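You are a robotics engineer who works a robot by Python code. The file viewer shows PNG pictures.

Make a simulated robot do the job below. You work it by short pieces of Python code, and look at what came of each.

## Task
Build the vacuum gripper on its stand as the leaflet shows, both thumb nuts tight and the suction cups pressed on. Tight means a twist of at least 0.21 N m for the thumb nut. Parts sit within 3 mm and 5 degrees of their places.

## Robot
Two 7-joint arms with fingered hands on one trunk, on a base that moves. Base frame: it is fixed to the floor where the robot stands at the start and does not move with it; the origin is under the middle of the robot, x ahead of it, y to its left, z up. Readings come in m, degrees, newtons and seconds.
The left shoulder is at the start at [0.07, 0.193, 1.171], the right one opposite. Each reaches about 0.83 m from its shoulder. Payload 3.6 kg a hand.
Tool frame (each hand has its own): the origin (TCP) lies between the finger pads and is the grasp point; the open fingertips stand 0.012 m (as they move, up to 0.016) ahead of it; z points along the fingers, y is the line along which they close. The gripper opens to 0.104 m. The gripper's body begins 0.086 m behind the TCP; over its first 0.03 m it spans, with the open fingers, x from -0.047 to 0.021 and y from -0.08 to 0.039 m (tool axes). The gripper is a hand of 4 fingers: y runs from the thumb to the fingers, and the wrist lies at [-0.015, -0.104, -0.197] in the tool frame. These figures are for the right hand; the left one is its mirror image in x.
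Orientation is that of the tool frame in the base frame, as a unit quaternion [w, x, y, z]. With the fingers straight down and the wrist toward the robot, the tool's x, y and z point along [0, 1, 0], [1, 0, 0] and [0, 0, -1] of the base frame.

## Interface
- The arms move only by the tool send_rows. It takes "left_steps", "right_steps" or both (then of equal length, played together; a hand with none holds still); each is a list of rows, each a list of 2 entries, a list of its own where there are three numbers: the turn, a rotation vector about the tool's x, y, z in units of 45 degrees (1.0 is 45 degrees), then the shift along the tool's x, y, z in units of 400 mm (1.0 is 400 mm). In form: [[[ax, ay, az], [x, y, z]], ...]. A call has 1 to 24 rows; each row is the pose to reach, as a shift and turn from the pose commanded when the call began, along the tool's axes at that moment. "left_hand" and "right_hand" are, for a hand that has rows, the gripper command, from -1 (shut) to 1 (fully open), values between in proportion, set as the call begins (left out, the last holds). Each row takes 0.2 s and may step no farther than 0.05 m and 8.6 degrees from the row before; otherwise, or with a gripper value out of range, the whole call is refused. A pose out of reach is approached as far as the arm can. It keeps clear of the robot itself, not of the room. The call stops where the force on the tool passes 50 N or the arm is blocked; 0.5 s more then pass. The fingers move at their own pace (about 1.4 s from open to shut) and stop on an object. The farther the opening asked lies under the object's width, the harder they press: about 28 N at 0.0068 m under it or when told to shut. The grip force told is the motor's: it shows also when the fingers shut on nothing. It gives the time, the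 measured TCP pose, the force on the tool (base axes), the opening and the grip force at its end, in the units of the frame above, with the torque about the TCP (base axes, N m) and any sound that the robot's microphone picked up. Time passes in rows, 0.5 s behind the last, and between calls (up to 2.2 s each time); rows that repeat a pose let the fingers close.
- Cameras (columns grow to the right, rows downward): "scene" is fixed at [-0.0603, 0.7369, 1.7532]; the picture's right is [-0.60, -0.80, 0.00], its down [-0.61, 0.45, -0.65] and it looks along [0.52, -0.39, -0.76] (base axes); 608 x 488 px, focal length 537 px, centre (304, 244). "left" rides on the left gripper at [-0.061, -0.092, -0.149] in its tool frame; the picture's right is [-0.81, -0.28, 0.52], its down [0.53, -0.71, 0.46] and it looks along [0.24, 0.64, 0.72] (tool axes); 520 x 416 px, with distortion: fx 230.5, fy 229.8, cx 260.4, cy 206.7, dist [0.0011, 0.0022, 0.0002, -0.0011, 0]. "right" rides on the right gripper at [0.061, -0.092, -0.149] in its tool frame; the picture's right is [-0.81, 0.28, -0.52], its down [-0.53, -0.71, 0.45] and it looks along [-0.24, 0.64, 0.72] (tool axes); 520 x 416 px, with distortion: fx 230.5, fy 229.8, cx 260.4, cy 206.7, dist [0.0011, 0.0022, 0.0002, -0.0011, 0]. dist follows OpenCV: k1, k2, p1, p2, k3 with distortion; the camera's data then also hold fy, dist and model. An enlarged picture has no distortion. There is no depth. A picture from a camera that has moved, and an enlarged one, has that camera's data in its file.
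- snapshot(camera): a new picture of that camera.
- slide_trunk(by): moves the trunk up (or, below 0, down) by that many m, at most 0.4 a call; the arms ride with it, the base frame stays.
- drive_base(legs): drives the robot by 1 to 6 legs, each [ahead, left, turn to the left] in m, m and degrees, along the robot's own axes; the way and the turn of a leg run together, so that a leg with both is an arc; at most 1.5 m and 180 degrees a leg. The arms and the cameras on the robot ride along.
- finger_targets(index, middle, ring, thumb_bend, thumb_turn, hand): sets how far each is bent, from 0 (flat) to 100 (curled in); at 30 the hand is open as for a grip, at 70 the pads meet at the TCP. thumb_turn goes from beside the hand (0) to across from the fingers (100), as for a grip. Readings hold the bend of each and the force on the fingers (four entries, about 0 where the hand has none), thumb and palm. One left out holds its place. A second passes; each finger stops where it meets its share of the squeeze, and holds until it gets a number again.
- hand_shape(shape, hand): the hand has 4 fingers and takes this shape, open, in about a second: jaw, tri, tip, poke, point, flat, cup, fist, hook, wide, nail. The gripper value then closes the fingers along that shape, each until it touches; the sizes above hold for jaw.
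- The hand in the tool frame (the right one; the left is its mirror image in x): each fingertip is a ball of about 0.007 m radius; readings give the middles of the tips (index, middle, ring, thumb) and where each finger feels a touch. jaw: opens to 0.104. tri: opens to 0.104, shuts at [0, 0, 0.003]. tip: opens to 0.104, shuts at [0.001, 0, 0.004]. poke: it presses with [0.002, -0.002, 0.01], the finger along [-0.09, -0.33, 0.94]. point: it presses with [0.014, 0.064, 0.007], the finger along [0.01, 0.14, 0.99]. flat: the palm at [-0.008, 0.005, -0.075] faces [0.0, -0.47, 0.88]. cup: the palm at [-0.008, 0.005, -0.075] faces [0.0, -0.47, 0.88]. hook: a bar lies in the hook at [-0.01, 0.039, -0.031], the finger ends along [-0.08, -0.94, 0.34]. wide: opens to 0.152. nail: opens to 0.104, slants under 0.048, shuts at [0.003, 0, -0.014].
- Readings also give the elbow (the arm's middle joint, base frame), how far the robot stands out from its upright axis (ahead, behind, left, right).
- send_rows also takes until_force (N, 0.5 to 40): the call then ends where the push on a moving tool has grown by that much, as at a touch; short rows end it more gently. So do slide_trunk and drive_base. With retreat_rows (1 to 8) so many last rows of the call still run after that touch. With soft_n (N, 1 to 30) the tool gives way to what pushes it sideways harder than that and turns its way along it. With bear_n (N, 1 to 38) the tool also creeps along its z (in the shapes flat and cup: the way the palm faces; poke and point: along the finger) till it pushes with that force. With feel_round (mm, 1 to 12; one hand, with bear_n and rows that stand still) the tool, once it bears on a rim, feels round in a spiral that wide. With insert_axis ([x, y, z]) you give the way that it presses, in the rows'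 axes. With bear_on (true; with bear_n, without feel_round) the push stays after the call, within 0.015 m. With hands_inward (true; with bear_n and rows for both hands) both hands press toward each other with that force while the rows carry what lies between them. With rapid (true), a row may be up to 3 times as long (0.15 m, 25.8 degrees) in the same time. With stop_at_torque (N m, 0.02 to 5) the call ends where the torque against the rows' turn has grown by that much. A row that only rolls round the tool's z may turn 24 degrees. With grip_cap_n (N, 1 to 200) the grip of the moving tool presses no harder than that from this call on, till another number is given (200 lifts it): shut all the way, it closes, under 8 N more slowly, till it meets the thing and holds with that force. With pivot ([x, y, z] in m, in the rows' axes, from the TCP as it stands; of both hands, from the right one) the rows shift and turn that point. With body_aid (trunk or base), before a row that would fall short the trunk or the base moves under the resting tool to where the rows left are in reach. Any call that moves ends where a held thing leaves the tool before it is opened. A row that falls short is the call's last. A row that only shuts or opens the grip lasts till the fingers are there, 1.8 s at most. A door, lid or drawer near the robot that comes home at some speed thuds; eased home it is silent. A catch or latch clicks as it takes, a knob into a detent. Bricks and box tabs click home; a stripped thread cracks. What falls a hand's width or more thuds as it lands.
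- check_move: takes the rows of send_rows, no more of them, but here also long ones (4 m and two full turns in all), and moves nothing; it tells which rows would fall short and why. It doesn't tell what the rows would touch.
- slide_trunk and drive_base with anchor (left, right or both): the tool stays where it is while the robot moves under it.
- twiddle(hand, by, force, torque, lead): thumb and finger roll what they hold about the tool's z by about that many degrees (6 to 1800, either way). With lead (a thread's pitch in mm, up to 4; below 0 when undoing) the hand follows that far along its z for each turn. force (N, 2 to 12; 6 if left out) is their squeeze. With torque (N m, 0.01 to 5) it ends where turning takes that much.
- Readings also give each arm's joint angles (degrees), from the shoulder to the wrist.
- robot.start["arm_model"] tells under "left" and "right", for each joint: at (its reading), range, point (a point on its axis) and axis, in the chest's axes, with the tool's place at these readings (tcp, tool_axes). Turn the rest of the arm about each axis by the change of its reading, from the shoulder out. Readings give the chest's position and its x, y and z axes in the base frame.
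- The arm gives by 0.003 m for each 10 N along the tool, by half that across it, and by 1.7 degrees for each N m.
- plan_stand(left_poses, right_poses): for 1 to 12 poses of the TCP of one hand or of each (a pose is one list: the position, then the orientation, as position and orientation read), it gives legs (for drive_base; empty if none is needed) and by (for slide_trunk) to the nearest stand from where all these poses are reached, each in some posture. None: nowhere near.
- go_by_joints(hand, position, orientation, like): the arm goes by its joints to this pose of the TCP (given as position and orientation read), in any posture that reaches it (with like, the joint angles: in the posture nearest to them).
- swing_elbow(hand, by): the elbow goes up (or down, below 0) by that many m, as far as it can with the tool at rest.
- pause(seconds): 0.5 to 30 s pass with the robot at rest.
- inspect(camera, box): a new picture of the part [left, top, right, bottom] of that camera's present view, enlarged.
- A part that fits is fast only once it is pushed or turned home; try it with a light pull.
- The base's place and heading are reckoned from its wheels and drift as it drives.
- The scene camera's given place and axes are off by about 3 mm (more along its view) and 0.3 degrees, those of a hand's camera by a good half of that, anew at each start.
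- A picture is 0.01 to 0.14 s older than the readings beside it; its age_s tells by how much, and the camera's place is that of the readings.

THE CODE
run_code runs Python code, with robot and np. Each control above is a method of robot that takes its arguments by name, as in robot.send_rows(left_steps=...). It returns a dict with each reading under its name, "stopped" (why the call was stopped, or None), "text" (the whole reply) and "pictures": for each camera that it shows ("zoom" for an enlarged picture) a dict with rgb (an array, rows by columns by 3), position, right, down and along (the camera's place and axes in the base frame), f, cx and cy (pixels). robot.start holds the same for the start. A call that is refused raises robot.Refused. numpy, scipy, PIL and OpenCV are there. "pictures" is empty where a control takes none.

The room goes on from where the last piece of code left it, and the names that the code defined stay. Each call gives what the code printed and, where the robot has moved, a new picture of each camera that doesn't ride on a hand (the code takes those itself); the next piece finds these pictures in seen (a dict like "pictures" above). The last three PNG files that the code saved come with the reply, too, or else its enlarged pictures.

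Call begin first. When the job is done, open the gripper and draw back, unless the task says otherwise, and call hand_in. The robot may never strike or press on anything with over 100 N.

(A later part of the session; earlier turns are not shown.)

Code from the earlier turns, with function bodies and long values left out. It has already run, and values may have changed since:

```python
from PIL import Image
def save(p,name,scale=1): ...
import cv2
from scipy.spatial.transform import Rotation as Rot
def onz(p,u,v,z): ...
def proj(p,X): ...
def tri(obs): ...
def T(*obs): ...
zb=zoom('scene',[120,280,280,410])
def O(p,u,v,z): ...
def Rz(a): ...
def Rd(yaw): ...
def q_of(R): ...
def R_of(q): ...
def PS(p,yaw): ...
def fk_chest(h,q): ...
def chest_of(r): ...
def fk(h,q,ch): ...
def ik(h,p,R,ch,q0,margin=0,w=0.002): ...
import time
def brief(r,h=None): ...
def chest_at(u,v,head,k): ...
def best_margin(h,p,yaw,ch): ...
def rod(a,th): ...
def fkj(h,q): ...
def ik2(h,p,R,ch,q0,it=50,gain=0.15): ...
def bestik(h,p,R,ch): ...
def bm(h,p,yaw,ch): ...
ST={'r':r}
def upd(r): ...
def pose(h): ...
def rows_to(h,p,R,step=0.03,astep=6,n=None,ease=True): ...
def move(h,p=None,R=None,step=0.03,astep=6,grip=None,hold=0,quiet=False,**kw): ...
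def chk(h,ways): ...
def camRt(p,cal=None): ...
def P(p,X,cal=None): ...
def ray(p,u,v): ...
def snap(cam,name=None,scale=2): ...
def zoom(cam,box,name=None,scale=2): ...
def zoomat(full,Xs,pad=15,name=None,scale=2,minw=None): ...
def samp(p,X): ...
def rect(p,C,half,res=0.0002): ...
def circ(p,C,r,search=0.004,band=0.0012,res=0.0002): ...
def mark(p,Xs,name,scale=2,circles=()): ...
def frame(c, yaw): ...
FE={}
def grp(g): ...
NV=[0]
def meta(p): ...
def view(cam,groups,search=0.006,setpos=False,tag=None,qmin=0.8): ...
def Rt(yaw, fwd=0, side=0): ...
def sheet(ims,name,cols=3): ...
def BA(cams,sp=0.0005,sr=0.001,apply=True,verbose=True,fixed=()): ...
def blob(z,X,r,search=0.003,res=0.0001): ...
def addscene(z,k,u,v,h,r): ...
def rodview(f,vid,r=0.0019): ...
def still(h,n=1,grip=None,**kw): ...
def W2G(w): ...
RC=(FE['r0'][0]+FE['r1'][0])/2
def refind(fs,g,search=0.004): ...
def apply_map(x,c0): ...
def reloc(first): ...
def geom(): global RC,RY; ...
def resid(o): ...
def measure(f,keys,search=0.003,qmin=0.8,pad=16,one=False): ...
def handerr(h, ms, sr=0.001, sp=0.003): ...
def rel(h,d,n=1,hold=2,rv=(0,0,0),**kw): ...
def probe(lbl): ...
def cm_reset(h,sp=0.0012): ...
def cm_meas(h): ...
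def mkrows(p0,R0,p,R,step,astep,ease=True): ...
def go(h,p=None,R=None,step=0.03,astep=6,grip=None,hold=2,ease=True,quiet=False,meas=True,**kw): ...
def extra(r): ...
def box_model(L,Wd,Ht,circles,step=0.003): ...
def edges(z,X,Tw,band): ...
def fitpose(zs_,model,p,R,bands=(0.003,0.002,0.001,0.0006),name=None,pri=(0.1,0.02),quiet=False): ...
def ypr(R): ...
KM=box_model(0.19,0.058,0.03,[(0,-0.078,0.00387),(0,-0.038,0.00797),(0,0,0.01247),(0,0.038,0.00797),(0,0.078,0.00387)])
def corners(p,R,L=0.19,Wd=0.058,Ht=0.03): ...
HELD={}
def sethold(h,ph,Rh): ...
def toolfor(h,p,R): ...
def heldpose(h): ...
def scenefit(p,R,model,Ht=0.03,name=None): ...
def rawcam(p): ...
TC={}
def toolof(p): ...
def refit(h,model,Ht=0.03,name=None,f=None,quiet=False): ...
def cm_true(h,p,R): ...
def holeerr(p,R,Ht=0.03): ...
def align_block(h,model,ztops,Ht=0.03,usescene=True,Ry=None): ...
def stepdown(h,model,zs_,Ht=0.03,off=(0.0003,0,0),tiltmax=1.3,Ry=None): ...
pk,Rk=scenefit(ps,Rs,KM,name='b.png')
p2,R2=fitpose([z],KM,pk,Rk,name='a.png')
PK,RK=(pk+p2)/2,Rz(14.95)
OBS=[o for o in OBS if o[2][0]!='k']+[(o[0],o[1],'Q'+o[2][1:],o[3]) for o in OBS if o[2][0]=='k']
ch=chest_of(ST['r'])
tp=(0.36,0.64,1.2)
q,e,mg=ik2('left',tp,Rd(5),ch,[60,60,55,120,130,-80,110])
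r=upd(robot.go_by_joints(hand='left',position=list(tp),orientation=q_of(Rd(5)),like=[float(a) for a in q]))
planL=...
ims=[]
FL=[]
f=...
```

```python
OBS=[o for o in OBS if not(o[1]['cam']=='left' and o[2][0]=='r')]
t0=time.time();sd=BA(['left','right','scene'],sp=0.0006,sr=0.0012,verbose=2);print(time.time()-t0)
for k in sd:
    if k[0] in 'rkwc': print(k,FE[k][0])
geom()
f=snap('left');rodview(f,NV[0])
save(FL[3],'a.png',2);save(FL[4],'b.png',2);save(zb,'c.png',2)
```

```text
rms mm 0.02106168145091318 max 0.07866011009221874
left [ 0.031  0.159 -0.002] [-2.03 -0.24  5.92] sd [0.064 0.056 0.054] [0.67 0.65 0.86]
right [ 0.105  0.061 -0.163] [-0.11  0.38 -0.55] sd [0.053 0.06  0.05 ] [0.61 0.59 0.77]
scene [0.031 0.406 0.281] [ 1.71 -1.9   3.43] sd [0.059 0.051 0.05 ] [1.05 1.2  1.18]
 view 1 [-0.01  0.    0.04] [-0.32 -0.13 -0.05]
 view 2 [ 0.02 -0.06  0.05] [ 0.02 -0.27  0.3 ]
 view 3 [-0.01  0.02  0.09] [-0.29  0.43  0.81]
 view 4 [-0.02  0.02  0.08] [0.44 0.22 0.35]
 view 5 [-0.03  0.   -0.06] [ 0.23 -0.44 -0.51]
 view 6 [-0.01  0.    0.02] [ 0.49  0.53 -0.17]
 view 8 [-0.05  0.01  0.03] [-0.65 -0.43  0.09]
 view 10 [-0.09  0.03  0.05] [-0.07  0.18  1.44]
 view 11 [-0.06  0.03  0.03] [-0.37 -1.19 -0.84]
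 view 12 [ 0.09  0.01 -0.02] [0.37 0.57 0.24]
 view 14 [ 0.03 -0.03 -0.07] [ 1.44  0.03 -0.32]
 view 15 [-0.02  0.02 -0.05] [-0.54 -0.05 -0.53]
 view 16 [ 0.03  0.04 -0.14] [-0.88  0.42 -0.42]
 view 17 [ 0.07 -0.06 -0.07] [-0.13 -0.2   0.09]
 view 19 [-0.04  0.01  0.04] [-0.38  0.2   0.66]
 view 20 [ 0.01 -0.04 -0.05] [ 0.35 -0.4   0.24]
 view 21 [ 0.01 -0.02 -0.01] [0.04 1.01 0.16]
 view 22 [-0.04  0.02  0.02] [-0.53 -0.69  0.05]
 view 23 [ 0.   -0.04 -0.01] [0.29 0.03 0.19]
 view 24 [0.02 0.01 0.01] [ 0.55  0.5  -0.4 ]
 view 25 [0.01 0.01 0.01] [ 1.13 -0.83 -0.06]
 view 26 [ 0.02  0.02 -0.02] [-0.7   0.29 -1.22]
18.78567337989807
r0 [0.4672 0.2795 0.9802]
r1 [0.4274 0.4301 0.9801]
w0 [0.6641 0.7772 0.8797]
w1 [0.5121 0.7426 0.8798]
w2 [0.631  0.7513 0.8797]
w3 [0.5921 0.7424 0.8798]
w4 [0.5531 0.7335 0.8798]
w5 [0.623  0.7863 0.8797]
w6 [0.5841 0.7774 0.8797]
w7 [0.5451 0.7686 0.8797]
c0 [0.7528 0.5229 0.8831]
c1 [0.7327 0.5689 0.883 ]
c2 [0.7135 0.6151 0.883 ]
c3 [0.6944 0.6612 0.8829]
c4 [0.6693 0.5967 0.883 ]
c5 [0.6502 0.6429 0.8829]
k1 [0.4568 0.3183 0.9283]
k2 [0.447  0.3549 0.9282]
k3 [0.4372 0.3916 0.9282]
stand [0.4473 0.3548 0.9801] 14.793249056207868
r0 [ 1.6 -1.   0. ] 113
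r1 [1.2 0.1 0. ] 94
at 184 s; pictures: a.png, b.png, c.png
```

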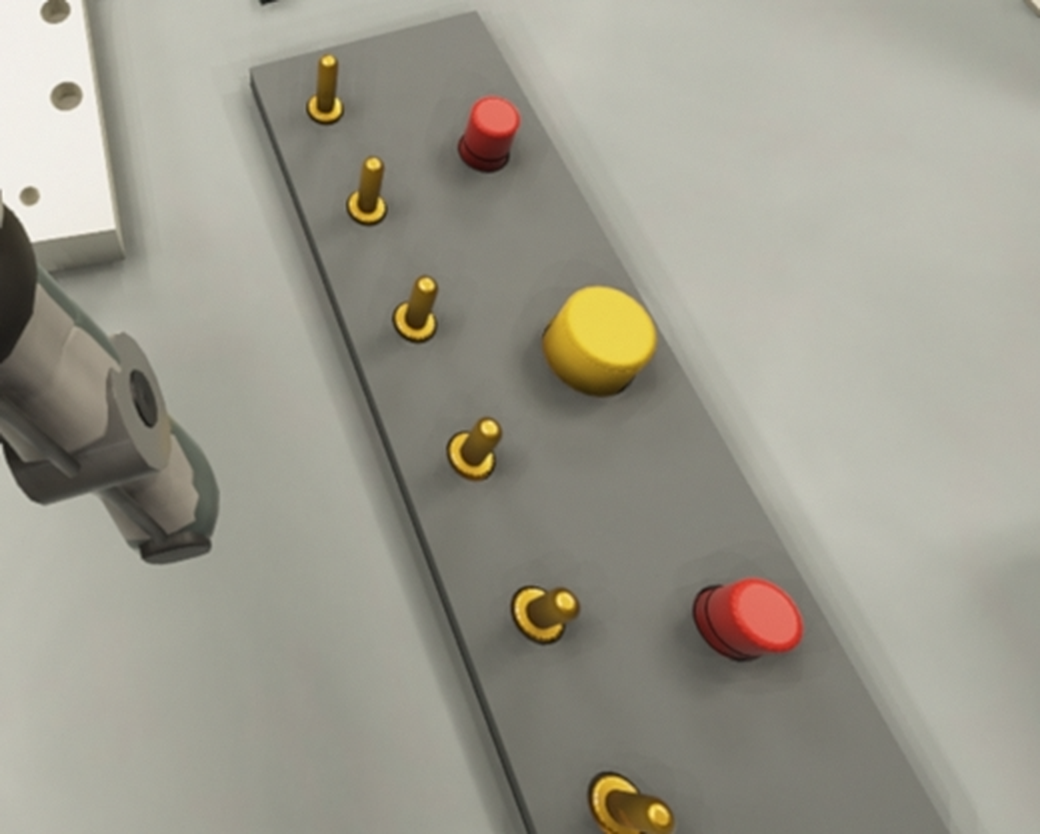

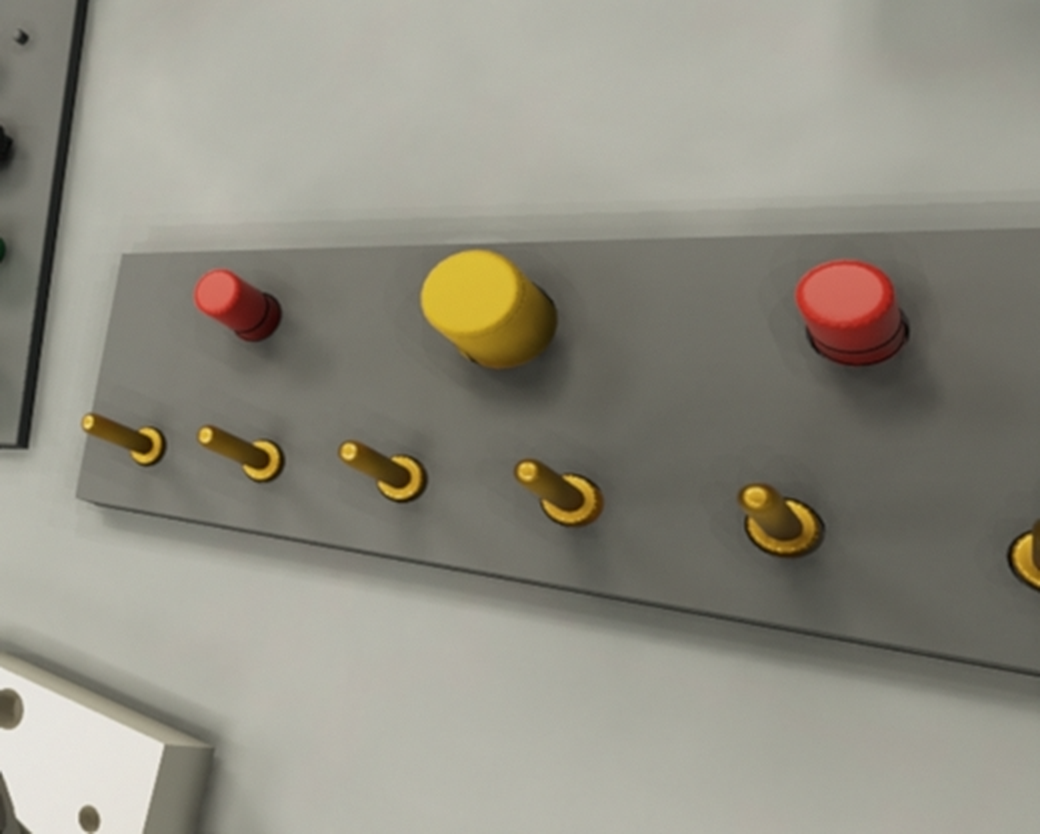

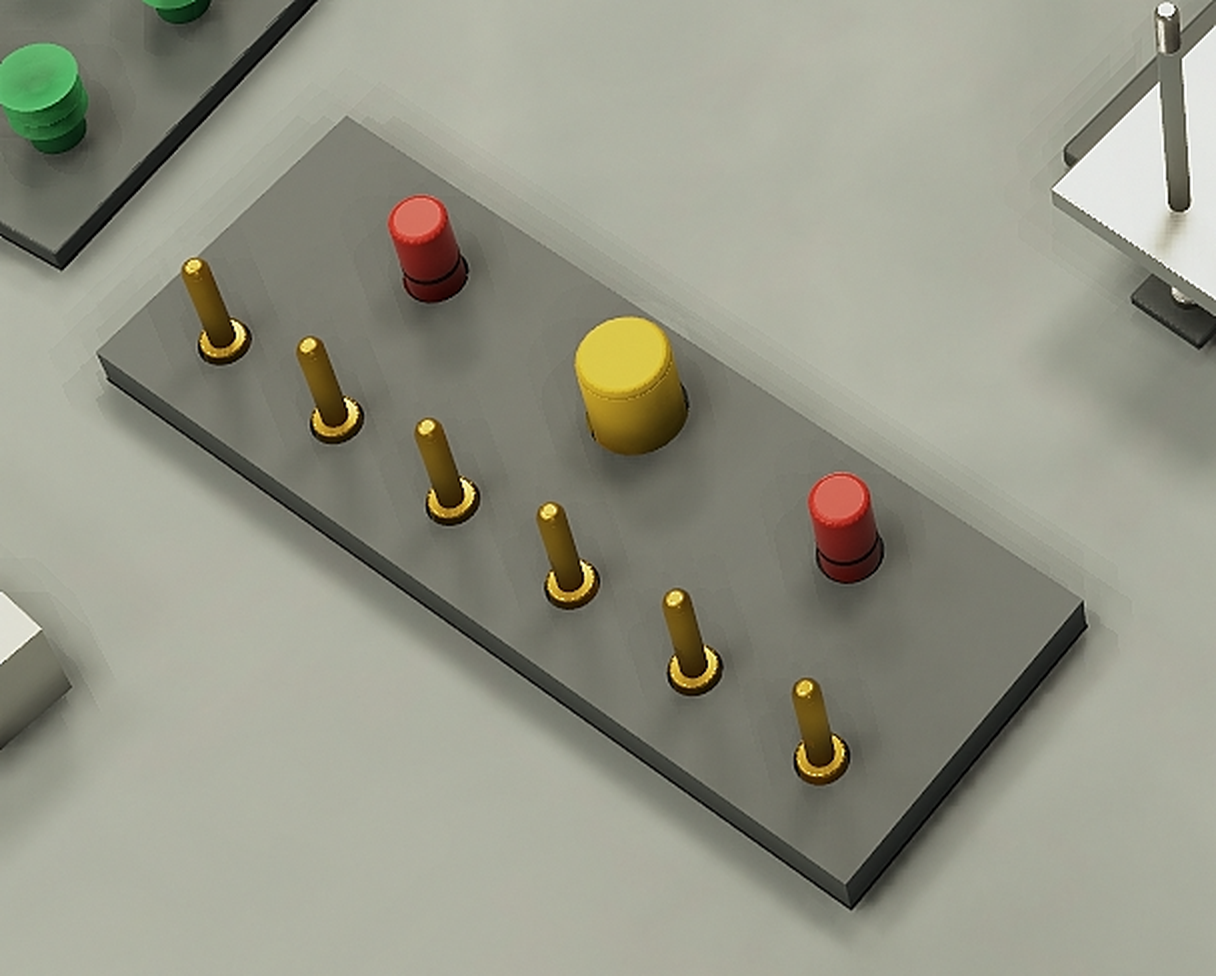

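```python
A,B=FL[3],FL[4]
tops={'red far':[(494,117),(216,292),(418,216)],'yellow':[(606,328),(471,293),(624,355)],'red near':[(763,614),(845,297),(840,494)]}
PT={}
for k,v in tops.items(): PT[k]=T((A,*v[0]),(B,*v[1]),(zb,*v[2]));print(k,PT[k])
st=[[(329,61),(89,421),(193,265)],[(374,164),(206,435),(308,344)],[(427,286),(349,451),(428,426)],[(489,429),(526,471),(549,510)],[(565,602),(756,496),(676,598)]]
SB=[[(324,108),(145,445),(224,340)],[(367,206),(262,460),(337,417)],[(415,320),(401,477),(452,498)],[(471,455),(572,499),(571,581)],[(539,614),(784,526),(694,666)]]
STEM=[]
for v,b in zip(st,SB):
    X=T((A,*v[0]),(B,*v[1]),(zb,*v[2]));Y=T((A,*b[0]),(B,*b[1]),(zb,*b[2]));print('stem',X,Y);STEM.append(X[0])
X=T((A,657,816),(zb,806,687));print(X);STEM.append(X[0])
print('tray',T((A,476,12),(B,123,254),(zb,347,116)),T((A,251,69),(B,77,496),(zb,98,353)))
print('tray bottom',onz(zb,851/2,908/2,0.85),onz(zb,848/2,883/2,0.862))
for k,r_ in (('red far',0.0055),('yellow',0.0098),('red near',0.0055)):
    for z in (A,B,zb):
        c=circ(z,PT[k][0],r_,search=0.001,band=0.001);print(k,c['C'],round(c['r']*1000,2),c['q'])
```

```text
red far (array([0.5429, 0.5852, 0.8928]), [0.86, 0.48, 0.66])
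yellow (array([0.4772, 0.5638, 0.8908]), [1.04, 0.68, 0.56])
red near (array([0.4105, 0.5429, 0.893 ]), [0.93, 0.64, 1.08])
stem (array([0.5602, 0.6374, 0.8978]), [0.48, 0.38, 0.6]) (array([0.559 , 0.6377, 0.8652]), [0.66, 0.67, 0.09])
stem (array([0.5205, 0.6254, 0.9005]), [0.26, 0.49, 0.51]) (array([0.5207, 0.6252, 0.8656]), [0.26, 0.42, 0.32])
stem (array([0.4819, 0.6133, 0.9016]), [0.37, 0.4, 0.19]) (array([0.4827, 0.613 , 0.8656]), [0.26, 0.66, 0.44])
stem (array([0.4443, 0.6013, 0.9014]), [0.42, 0.42, 0.12]) (array([0.444 , 0.6011, 0.867 ]), [0.41, 0.79, 0.39])
stem (array([0.4066, 0.5888, 0.9002]), [0.42, 0.48, 0.13]) (array([0.4062, 0.5889, 0.8673]), [0.3, 0.55, 0.27])
(array([0.3686, 0.5771, 0.9007]), [0.41, 0.41])
tray (array([0.6024, 0.5798, 0.8649]), [0.6, 0.49, 0.45]) (array([0.5775, 0.6646, 0.861 ]), [0.56, 0.43, 0.4])
tray bottom [0.3392 0.5889 0.85  ] [0.3396 0.5881 0.862 ]
red far [0.5427 0.5854 0.8928] 6.08 0.6944444444444444
red far [0.5426 0.5846 0.8928] 6.1 0.6805555555555556
red far [0.5433 0.5852 0.8928] 5.89 0.8472222222222222
yellow [0.4774 0.5636 0.8908] 10.74 0.7916666666666666
yellow [0.4774 0.5631 0.8908] 10.59 0.8194444444444444
yellow [0.4779 0.5636 0.8908] 10.72 0.8888888888888888
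red near [0.4109 0.5429 0.893 ] 5.96 0.9166666666666666
red near [0.4105 0.5422 0.893 ] 5.95 0.8888888888888888
red near [0.4103 0.5427 0.893 ] 6.04 0.8194444444444444
at 184 s; pictures: none, as the robot has not moved
```

```python
def rev_model(prof,interior=(),step=0.0012,skip=None):
    zs_=np.array([p[0] for p in prof]);rs_=np.array([p[1] for p in prof])
    zi=(zs_-np.arange(len(zs_))*1e-7)[::-1];ri=rs_[::-1]
    def pen(camp,Pt,upto=None):
        d=Pt-camp;d/=np.linalg.norm(d,axis=1)[:,None];t=np.arange(-0.06,0.06 if upto is None else upto,0.00015)
        X=Pt[:,None,:]+d[:,None,:]*t[None,:,None];z=X[...,2];rho=np.hypot(X[...,0],X[...,1])
        return np.minimum(np.minimum(np.interp(z,zi,ri)-rho,zs_[0]-z),z-zs_[-1]).max(1)
    def pts(camp):
        Pt=[];Tn=[];rc=np.hypot(camp[0],camp[1]);pc=np.arctan2(camp[1],camp[0])
        def ring(z,r):
            t=np.linspace(0,2*np.pi,max(16,int(2*np.pi*r/step)),endpoint=False)+pc
            return np.c_[r*np.cos(t),r*np.sin(t),z+0*t],np.c_[-np.sin(t),np.cos(t),0*t]
        for z,r in prof: a,b=ring(z,r);Pt.append(a);Tn.append(b)
        for (z0,r0),(z1,r1) in zip(prof[:-1],prof[1:]):
            if z0-z1<0.002: continue
            k=(r1-r0)/(z1-z0);c=(r0-k*(z0-camp[2]))/rc
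            if abs(c)>=1: continue
            s=np.linspace(0,1,int((z0-z1)/step)+2)[1:-1]
            for sg in(-1,1):
                ph=pc+sg*np.arccos(c);a=np.array([r0*np.cos(ph),r0*np.sin(ph),z0]);b=np.array([r1*np.cos(ph),r1*np.sin(ph),z1])
                Pt.append(a+s[:,None]*(b-a));Tn.append(np.tile((b-a)/np.linalg.norm(b-a),(len(s),1)))
        Pt=np.vstack(Pt);Tn=np.vstack(Tn);ok=pen(camp,Pt)<0.00003;Pt,Tn=Pt[ok],Tn[ok]
        for z,r in interior:
            a,b=ring(z,r);ok=(pen(camp,a,upto=-0.0003)<0.00003)&(pen(camp,a)>=0.00003);Pt=np.vstack([Pt,a[ok]]);Tn=np.vstack([Tn,b[ok]])
        if skip is not None: ok=~skip(Pt);Pt,Tn=Pt[ok],Tn[ok]
        return Pt,Tn
    return pts
def pixel_of(h,p,R,X):
    A,t=TC[h];d=(np.array(X)-(np.array(p)+R@t))@(R@A);return np.array([260+230*d[0]/d[2],207+230*d[1]/d[2]]).round(),(np.array(p)+R@t)
OBSV=((0.49,0.12,0.97),Rt(45,20))
for X in (RC-[0,0,0.03],FE['r0'][0],FE['r1'][0],RC+[0,0,0.05],RC-[0,0,0.08]): print(pixel_of('right',*OBSV,X))
print(chk('right',[OBSV]).split('\n')[0])
go('right',*OBSV);fo=snap('right','r.png')
INS={'yellow':np.array([0.4775,0.5636,0.8908]),'red near':np.array([0.4105,0.5427,0.893]),'red far':np.array([0.543,0.5851,0.8928])}
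X=INS['yellow'];go('left',(X[0],X[1],1.04),-15)
upd(robot.hand_shape(shape='tri',hand='left'))
go('left',(X[0],X[1],0.925),-15,grip=W2G(0.040),step=0.02,hold=3);print(ST['r']['left_fingertips'])
f=snap('left');zoomat(f,[X,X+[0,0,0.03]],pad=40,name='a.png')
```

```text
(array([116.,  95.]), array([0.3496, 0.0659, 1.0788]))
(array([166., 116.]), array([0.3496, 0.0659, 1.0788]))
(array([88., 30.]), array([0.3496, 0.0659, 1.0788]))
(array([140.,  21.]), array([0.3496, 0.0659, 1.0788]))
(array([104., 132.]), array([0.3496, 0.0659, 1.0788]))
every row is in reach
right [0.4879 0.1193 0.9695] d=[-2.1 -0.7 -0.5] 0.3deg F=[0.04, -0.04, -0.04] M=[0.02, -0.01, 0.01] w=0.0787 gf=0.0 q=[53, 71, -69, 104, -120, 13, -167]
left [0.477  0.5642 1.0399] d=[-0.5  0.6 -0.1] 0.2deg F=[0.06, -0.46, -0.17] M=[0.03, 0.03, -0.02] w=0.1037 gf=0.1 q=[73, 40, -60, 80, 65, -61, 4]
left [0.4797 0.5648 0.9261] d=[2.2 1.2 1.1] 0.2deg F=[-0.12, -0.01, 0.2] M=[-0.02, -0.02, -0.01] w=0.0393 gf=0.0 q=[65, 35, -63, 69, 63, -47, 0]
[[-0.0088, 0.027, 0.0043], [0.0093, 0.0273, 0.0037], [0.0254, -0.0067, -0.0556], [0.0005, -0.0286, 0.0033]]
at 191 s; pictures: scene, r.png, a.png
```

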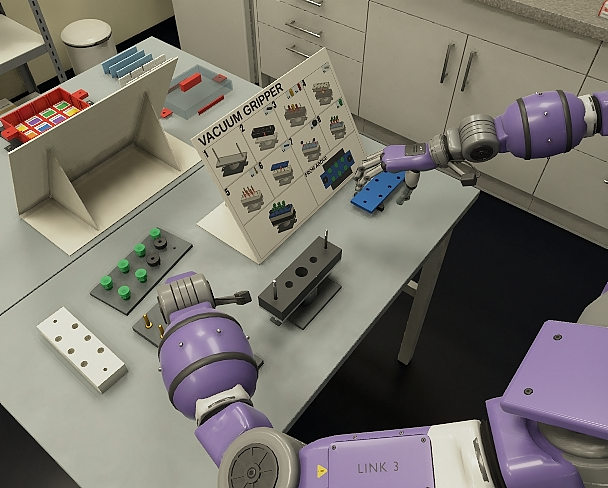

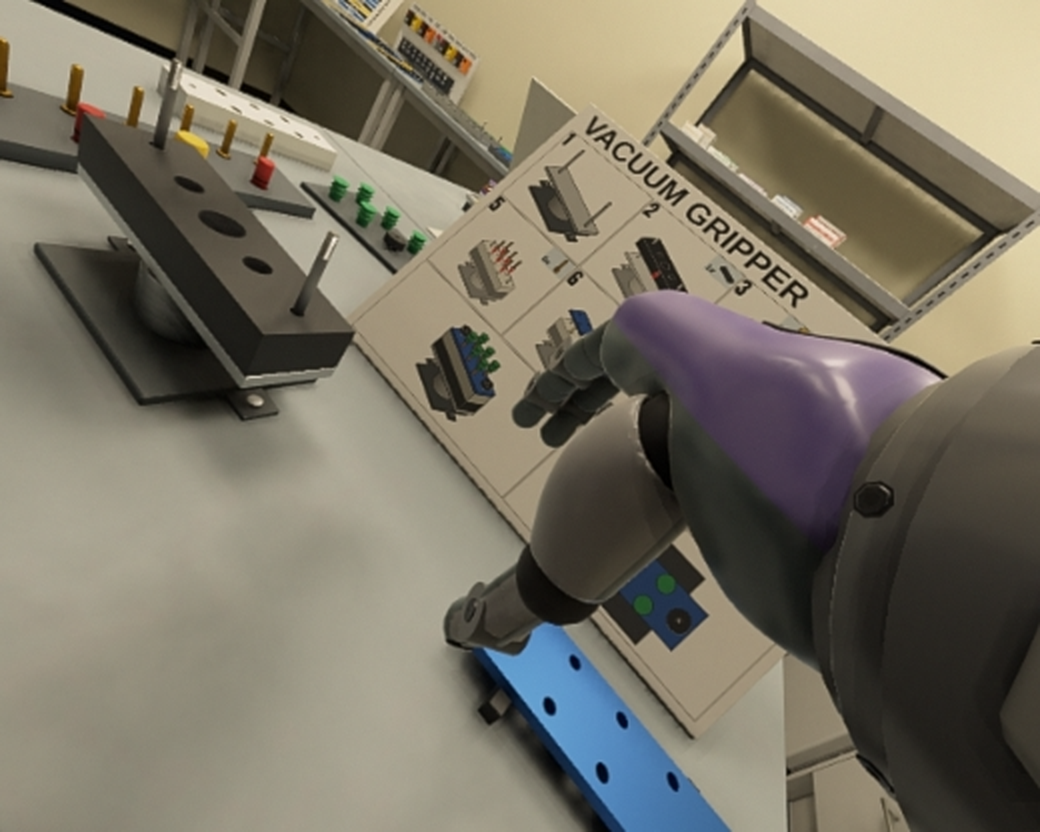

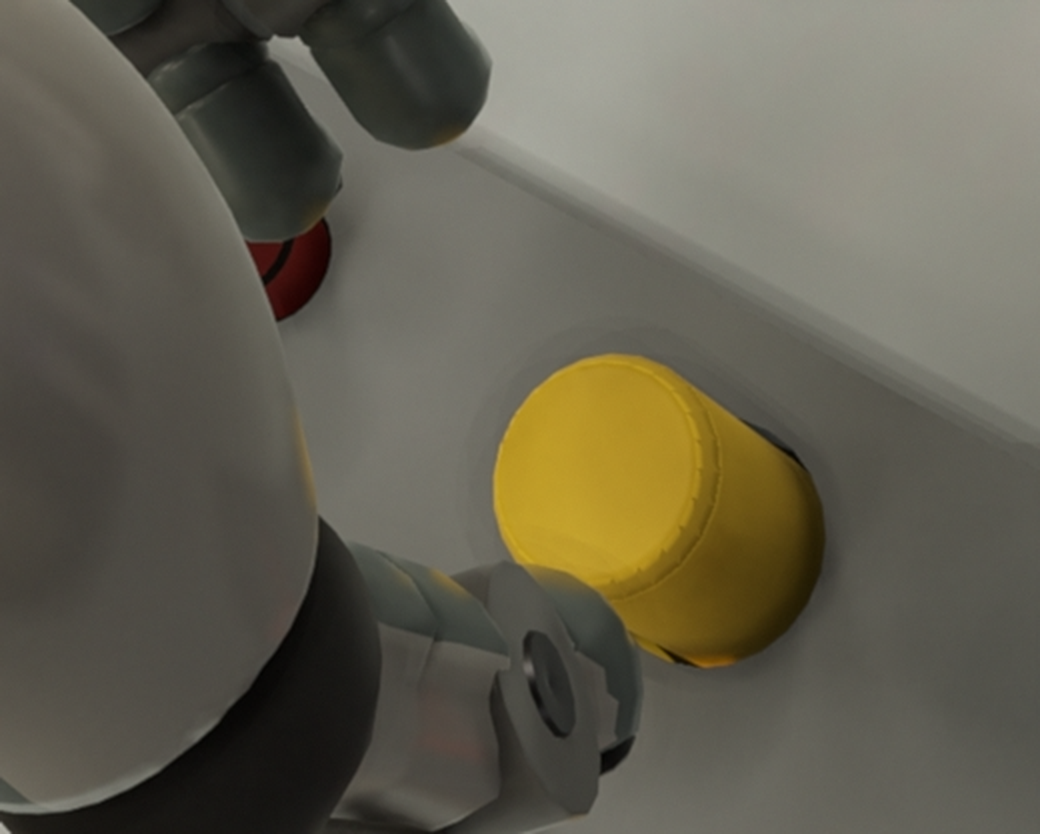

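```python
def fstate(h):
    r=ST['r'];print('  w',r[h+'_grip_width'],'gf',r[h+'_gripper_force'],r[h+'_finger forces'],r[h+'_fingertips'],'F',r.get(h+'_mean force',r[h+'_contact_force']),[e for e in extra(r) if 'allow a turn' not in e])
go('left',(X[0],X[1],X[2]+0.012),-15,step=0.01)
go('left',(X[0],X[1],X[2]-0.004),-15,step=0.008,until_force=5)
still('left',3,-1,grip_cap_n=12);fstate('left')
pt,Rt_=pose('left');HELD['left']=(Rt_.T@(X-pt),Rt_.T)
go('left',(X[0],X[1],X[2]+0.03),-15,step=0.005);fstate('left')
go('left',(X[0],X[1],1.04),-15)
Y=FE['k2'][0]
go('left',(Y[0],Y[1],1.04),-15)
go('left',(Y[0],Y[1],0.99),-15,hold=3);fstate('left')
f=snap('left');fo=snap('right');p,R=heldpose('left')
za=zoomat(f,[p,p-[0,0,0.04],Y],pad=30,name='a.png');zo=zoomat(fo,[p,p-[0,0,0.04],Y],pad=12,name='b.png')
```

```text
left [0.4789 0.5645 0.9033] d=[1.4 0.9 0.5] 0.2deg F=[0.4, -0.09, -0.09] M=[-0.01, -0.01, 0.02] w=0.0395 gf=0.1 q=[63, 34, -63, 67, 62, -45, -2]
left [0.4774 0.5624 0.8866] d=[-0.1 -1.2 -0.2] 0.2deg F=[0.2, -0.02, -0.24] M=[-0.02, 0.0, -0.02] w=0.0395 gf=0.1 q=[62, 33, -63, 64, 63, -43, -4]
  w 0.0169 gf 9.2 [3.6, 4.9, 0.1, 0.0, 8.7, 0.0] [[-0.0085, 0.0145, 0.0038], [0.0093, 0.0151, 0.0037], [0.0255, -0.0071, -0.0598], [0.0003, -0.0172, 0.0029]] F [0.04, 0.07, 0.0] []
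left [0.4777 0.5641 0.9185] d=[ 0.2  0.5 -2.3] 0.2deg F=[-0.02, 0.0, -0.27] M=[-0.04, 0.02, -0.01] w=0.017 gf=8.8 q=[64, 35, -62, 69, 62, -47, -1]
  w 0.017 gf 8.8 [3.5, 4.9, 0.1, 0.0, 8.8, 0.0] [[-0.0085, 0.0145, 0.0038], [0.0093, 0.0151, 0.0037], [0.025, -0.0051, -0.0662], [0.0003, -0.0172, 0.0029]] F [-0.02, 0.0, -0.27] []
left [0.4771 0.5621 1.0404] d=[-0.4 -1.5  0.4] 0.2deg F=[-0.17, -0.22, 0.09] M=[-0.01, 0.01, -0.03] w=0.0165 gf=8.7 q=[73, 40, -60, 80, 65, -61, 4]
left [0.4469 0.3561 1.042 ] d=[-0.1  1.2  2. ] 0.1deg F=[0.18, 0.12, -0.35] M=[-0.01, -0.01, -0.01] w=0.0166 gf=11.9 q=[73, 23, -67, 98, 45, -73, 37]
left [0.447  0.355  0.9912] d=[0.  0.1 1.2] 0.2deg F=[-0.23, -0.28, -0.25] M=[-0.03, 0.01, 0.01] w=0.0165 gf=12.0 q=[69, 23, -70, 95, 40, -67, 37]
  w 0.0165 gf 12.0 [5.3, 7.9, 0.0, 0.0, 11.4, 0.0] [[-0.008, 0.0154, 0.0037], [0.0082, 0.0148, 0.0045], [0.0252, -0.004, -0.0663], [0.0003, -0.0172, 0.0029]] F [-0.23, -0.28, -0.25] []
at 204 s; pictures: scene, a.png, b.png
```

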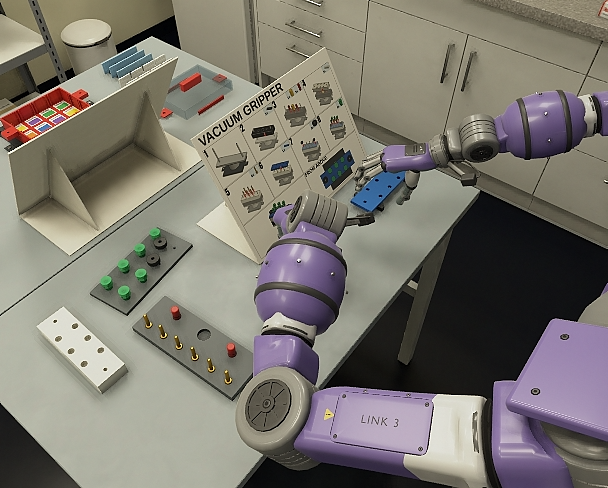

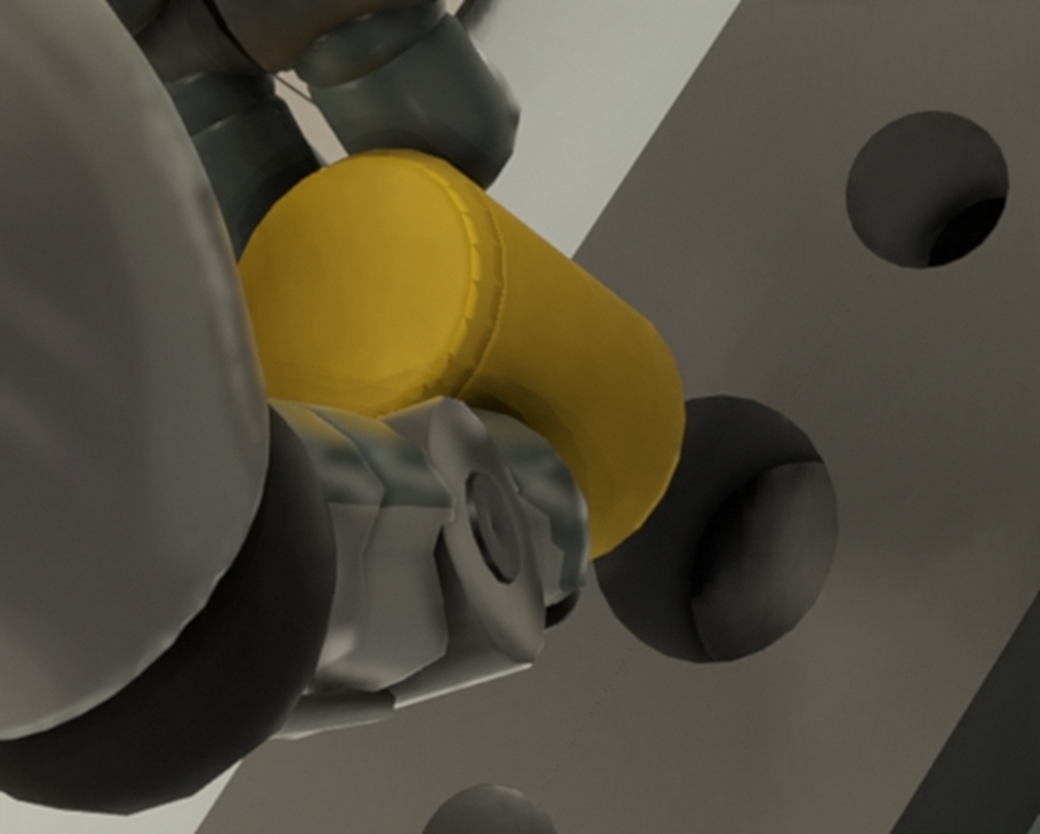

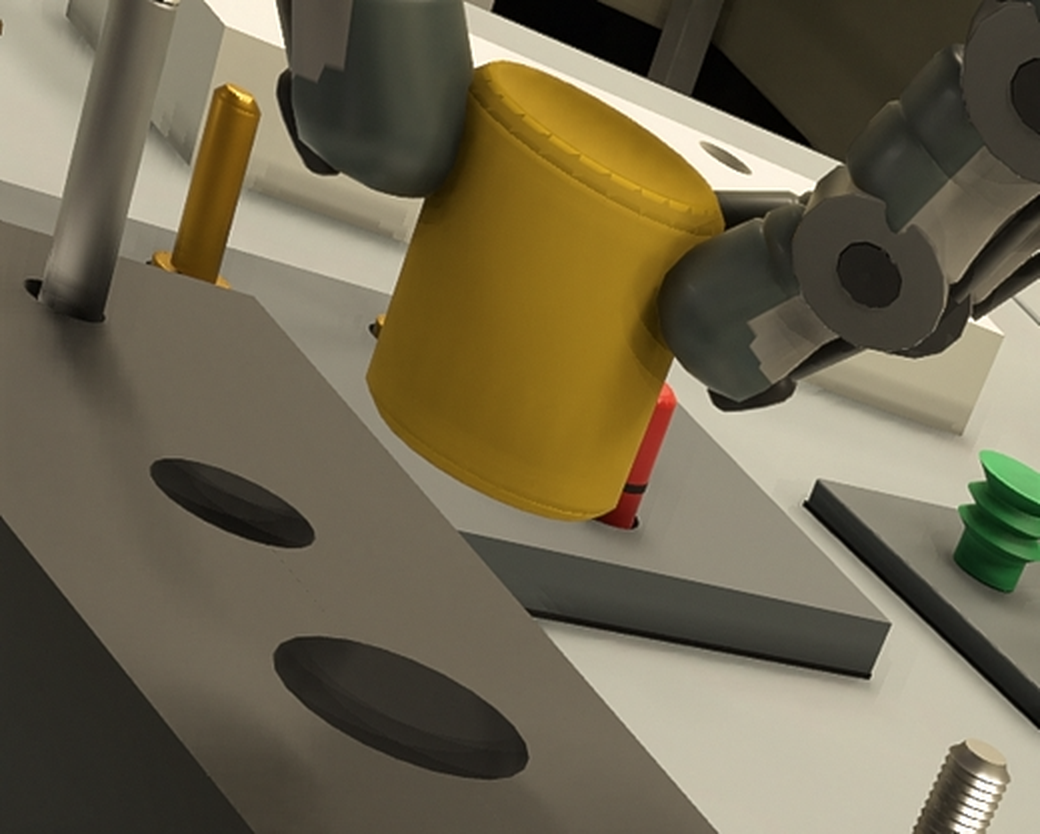

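```python
PK=FE['k2'][0].copy();d=FE['k3'][0]-FE['k1'][0];RK=Rz(np.degrees(np.arctan2(-d[0],d[1])));print(PK,ypr(RK))
def anchor(f,ref,quiet=True,name=None):
    model,p,R,Ht=ref
    z=zoomat(f,corners(p,R,Ht=Ht),pad=6)
    p1,R1=fitpose([z],model,p,R,bands=(0.0025,0.0012,0.0006),pri=(0.002,0.001),quiet=quiet,name=name)
    Rn=R@R1.T;tn=p-Rn@p1
    if not quiet: print(' anchor',f['cam'],((p-p1)*1000).round(1),np.degrees(Rot.from_matrix(Rn).as_rotvec()).round(2))
    return Rn,tn
def corr(z,c):
    z=dict(z);z['position']=c[0]@np.array(z['position'])+c[1]
    for a in('right','down','along'): z[a]=c[0]@np.array(z[a])
    return z
REFK=(KM,PK,RK,0.03)
cl=anchor(f,REFK,quiet=False);co=anchor(fo,REFK,quiet=False)
za2,zo2=corr(za,cl),corr(zo,co)
def cylprof(r,L,c=0.001): return [(0,r-c),(-c,r),(-L+c,r),(-L,r-c)]
def score(zs_,model,p,R):
    n=0;N=0;ss=[]
    for z in zs_:
        Pt,Tn=model(R.T@(camRt(z)[1]-p));X=Pt@R.T+p;e,nn,sc,ok=edges(z,X,Tn@R.T,0.0006);rs=((P(z,X)-e)*nn).sum(1)/sc
        n+=np.sum(np.exp(-(rs[ok]/0.0001)**2));N+=len(rs)
    return n/N
best=[]
for r_ in(0.0115,0.01175,0.012):
    for L in(0.035,0.036,0.037,0.038):
        m=rev_model(cylprof(r_,L));p1,R1=fitpose([za2,zo2],m,p,np.eye(3),quiet=True);best.append((score([za2,zo2],m,p1,R1),r_,L,p1,R1))
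best.sort(key=lambda b:-b[0]);print([(round(b[0],2),b[1],b[2]) for b in best])
_,r_,L,p1,R1=best[0];YM=rev_model(cylprof(r_,L));p1,R1=fitpose([za2,zo2],YM,p1,R1,name='a.png');print(p1,R1[:,2],p)
```

```text
[0.447  0.3549 0.9282] yaw 14.99 about-long 0.00 about-short 0.00
fit: 294/359 inliers, rms 0.074 mm
 anchor left [-0.7 -0.1  1.7] [-0.02  0.08 -0.  ]
fit: 370/395 inliers, rms 0.058 mm
 anchor right [ 1.3 -0.6  0.9] [ 0.07  0.09 -0.17]
[(np.float64(0.41), 0.012, 0.035), (np.float64(0.36), 0.012, 0.038), (np.float64(0.35), 0.01175, 0.035), (np.float64(0.34), 0.0115, 0.036), (np.float64(0.32), 0.01175, 0.036), (np.float64(0.31), 0.0115, 0.035), (np.float64(0.29), 0.012, 0.037), (np.float64(0.29), 0.0115, 0.038), (np.float64(0.28), 0.0115, 0.037), (np.float64(0.28), 0.01175, 0.038), (np.float64(0.2), 0.01175, 0.037), (np.float64(0.1), 0.012, 0.036)]
fit: 154/224 inliers, rms 0.068 mm
[0.4474 0.3545 0.9955] [ 0.0039 -0.0156  0.9999] [0.4471 0.356  0.9955]
at 204 s; pictures: none, as the robot has not moved
```

```python
best=[]
for r_ in(0.0118,0.012):
    for L in(0.033,0.034,0.0345,0.035):
      for c in (0.001,0.0015):
        m=rev_model(cylprof(r_,L,c));p2,R2=fitpose([za2,zo2],m,p1,np.eye(3),quiet=True,bands=(0.002,0.001,0.0006));best.append((score([za2,zo2],m,p2,R2),r_,L,c,p2,R2))
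best.sort(key=lambda b:-b[0]);print([(round(b[0],2),b[1],b[2],b[3]) for b in best[:8]])
_,r_,LY,c,p1,R1=best[0];YM=rev_model(cylprof(r_,LY,c));p1,R1=fitpose([za2,zo2],YM,p1,R1,name='fit.png');print(p1,R1[:,2],p)
```

```text
[(np.float64(0.46), 0.012, 0.0345, 0.001), (np.float64(0.45), 0.012, 0.0345, 0.0015), (np.float64(0.44), 0.012, 0.035, 0.0015), (np.float64(0.42), 0.012, 0.033, 0.0015), (np.float64(0.42), 0.012, 0.034, 0.001), (np.float64(0.42), 0.0118, 0.035, 0.001), (np.float64(0.41), 0.0118, 0.035, 0.0015), (np.float64(0.41), 0.012, 0.035, 0.001)]
fit: 146/227 inliers, rms 0.057 mm
[0.4476 0.3546 0.9951] [ 0.014  -0.0116  0.9998] [0.4471 0.356  0.9955]
at 204 s; pictures: none, as the robot has not moved
```

View /workdir/runs/start0/fit.png

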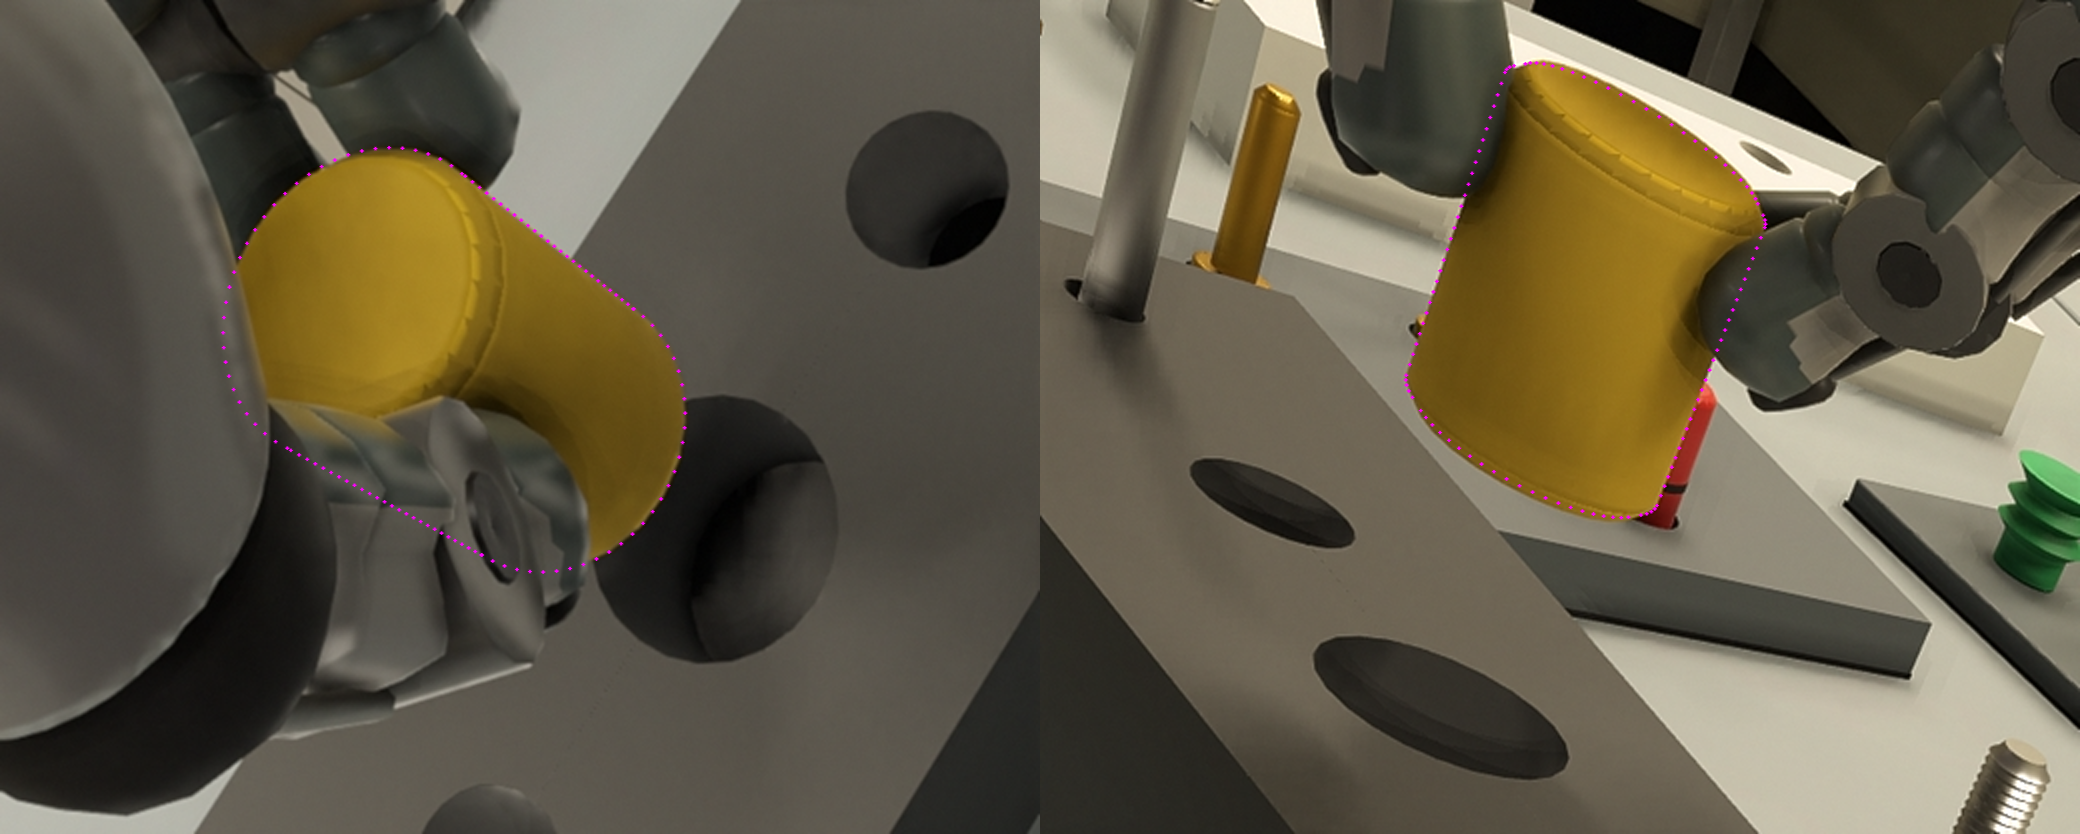

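```python
def sheet(ims,name,cols=3):
    ims=[np.asarray(i).astype(np.uint8) for i in ims]
    h=max(i.shape[0] for i in ims);w=max(i.shape[1] for i in ims);n=len(ims);rws=(n+cols-1)//cols
    S=np.zeros((rws*h,min(cols,n)*w,3),np.uint8)
    for k,i in enumerate(ims): S[k//cols*h:k//cols*h+i.shape[0],k%cols*w:k%cols*w+i.shape[1]]=i
    s=min(1,1560/S.shape[1],1300/S.shape[0])
    if s<1: S=cv2.resize(S,None,fx=s,fy=s,interpolation=cv2.INTER_AREA)
    Image.fromarray(S).save(name)
def upright(a):
    a=np.array(a)/np.linalg.norm(a);v=np.cross(a,[0,0,1.]);s=np.linalg.norm(v)
    return Rot.from_rotvec(v/s*np.arctan2(s,a[2]) if s>1e-9 else np.zeros(3)).as_matrix()
ANC={}
def obs_pic(cam,ref):
    f=snap(cam);key=(cam,tuple(np.round(f['position'],4)),id(ref))
    if key not in ANC or ANC.get('always'): ANC[key]=anchor(f,ref)
    return f,ANC[key]
def see_part(h,model,L,ref,obs=('right',),name=None,rad=0.012,bands=(0.0025,0.0015,0.0008,0.0005),update=True):
    f=snap(h);c=anchor(f,ref);pt,Rt_=toolof(corr(f,c));o,Ro=HELD[h];p,R=pt+Rt_@o,Rt_@Ro
    box=[p+R@np.array([a*rad,b*rad,-c_*L]) for a in(-1,1) for b in(-1,1) for c_ in(0,1)]
    Z=[corr(zoomat(f,box,pad=8),c)]
    for cam in obs:
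        fo=snap(cam);co=anchor(fo,ref);Z.append(corr(zoomat(fo,box,pad=5),co))
    p1,R1=fitpose(Z,model,p,R,bands=bands,quiet=True,name=name,pri=(0.1,0.01))
    sc=[round(float(score([z],model,p1,R1)),2) for z in Z]
    if update: HELD[h]=(Rt_.T@(p1-pt),Rt_.T@R1)
    return p1,R1,pt,Rt_,sc
def toolfor_peg(h,bottom,L,yaw):
    o,Ro=HELD[h];Rt_=Rd(yaw);Rt_=upright(Rt_@Ro[:,2])@Rt_
    return np.array(bottom)+[0,0,L]-Rt_@o,Rt_
def align_peg(h,model,L,ref,hole,gaps,yaw,rad=0.012,name=None,**kw):
    for g in gaps:
        go(h,*toolfor_peg(h,hole+[0,0,g],L,yaw),step=0.012,meas=False,quiet=True,hold=3)
        p,R,pt,Rt_,sc=see_part(h,model,L,ref,rad=rad,name=name,**kw);cm_true(h,pt,Rt_)
        print(f'  gap {g*1000:.0f}: bottom-hole',((p-L*R[:,2]-hole)*1000).round(1),'tilt',np.degrees(R[:2,2]).round(1),'score',sc,'inhand',(HELD[h][0]*1000).round(1))
    return p,R
LY=0.035;YM=rev_model(cylprof(0.012,LY,0.0013))
pt,Rt_=toolof(za2);HELD['left']=(Rt_.T@(p1-pt),Rt_.T@R1);cm_true('left',pt,Rt_)
align_peg('left',YM,LY,REFK,FE['k2'][0],[0.012,0.004,0.007,0.004],-15,name='fit.png')
r=go('left',*toolfor_peg('left',FE['k2'][0]+[0,0,-0.012],LY,-15),step=0.0015,ease=False,until_force=4,meas=False)
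p,R,pt,Rt_,sc=see_part('left',YM,LY,REFK,name='fit2.png',update=False);print(((p-LY*R[:,2]-FE['k2'][0])*1000).round(1),np.degrees(R[:2,2]),sc);fstate('left')
```

```text
gap 12: bottom-hole [-2.1 -0.2 12.6] tilt [-0.1 -0. ] score [0.59, 0.33] inhand [ 0.4  0.9 -3. ]
  gap 4: bottom-hole [-1.3 -0.4  4.4] tilt [-0.1  0. ] score [0.6, 0.38] inhand [ 0.4  0.8 -3. ]
  gap 7: bottom-hole [ 0.1 -0.4  6.9] tilt [-0.4  0. ] score [0.6, 0.37] inhand [ 0.3  0.7 -3.1]
  gap 4: bottom-hole [-0.2 -1.   3.9] tilt [0.1 0.4] score [0.57, 0.43] inhand [ 0.3  0.8 -3.1]
left [0.447  0.356  0.9467] d=[ 0.8  1.2 -1.4] 0.4deg F=[0.29, 0.21, -0.04] M=[0.01, -0.02, -0.02] w=0.0165 gf=12.3 q=[64, 23, -71, 91, 37, -61, 37]
[  0.   -0.4 -11.8] [-0.9094 -0.5564] [0.27, 0.31]
  w 0.0165 gf 12.3 [4.5, 7.5, 0.0, 0.0, 11.0, 0.1] [[-0.0093, 0.0138, 0.0046], [0.0077, 0.0135, 0.0032], [0.0252, -0.004, -0.0663], [-0.0001, -0.0164, 0.0031]] F [0.29, 0.21, -0.04] []
at 211 s; pictures: scene, fit.png, fit2.png
```

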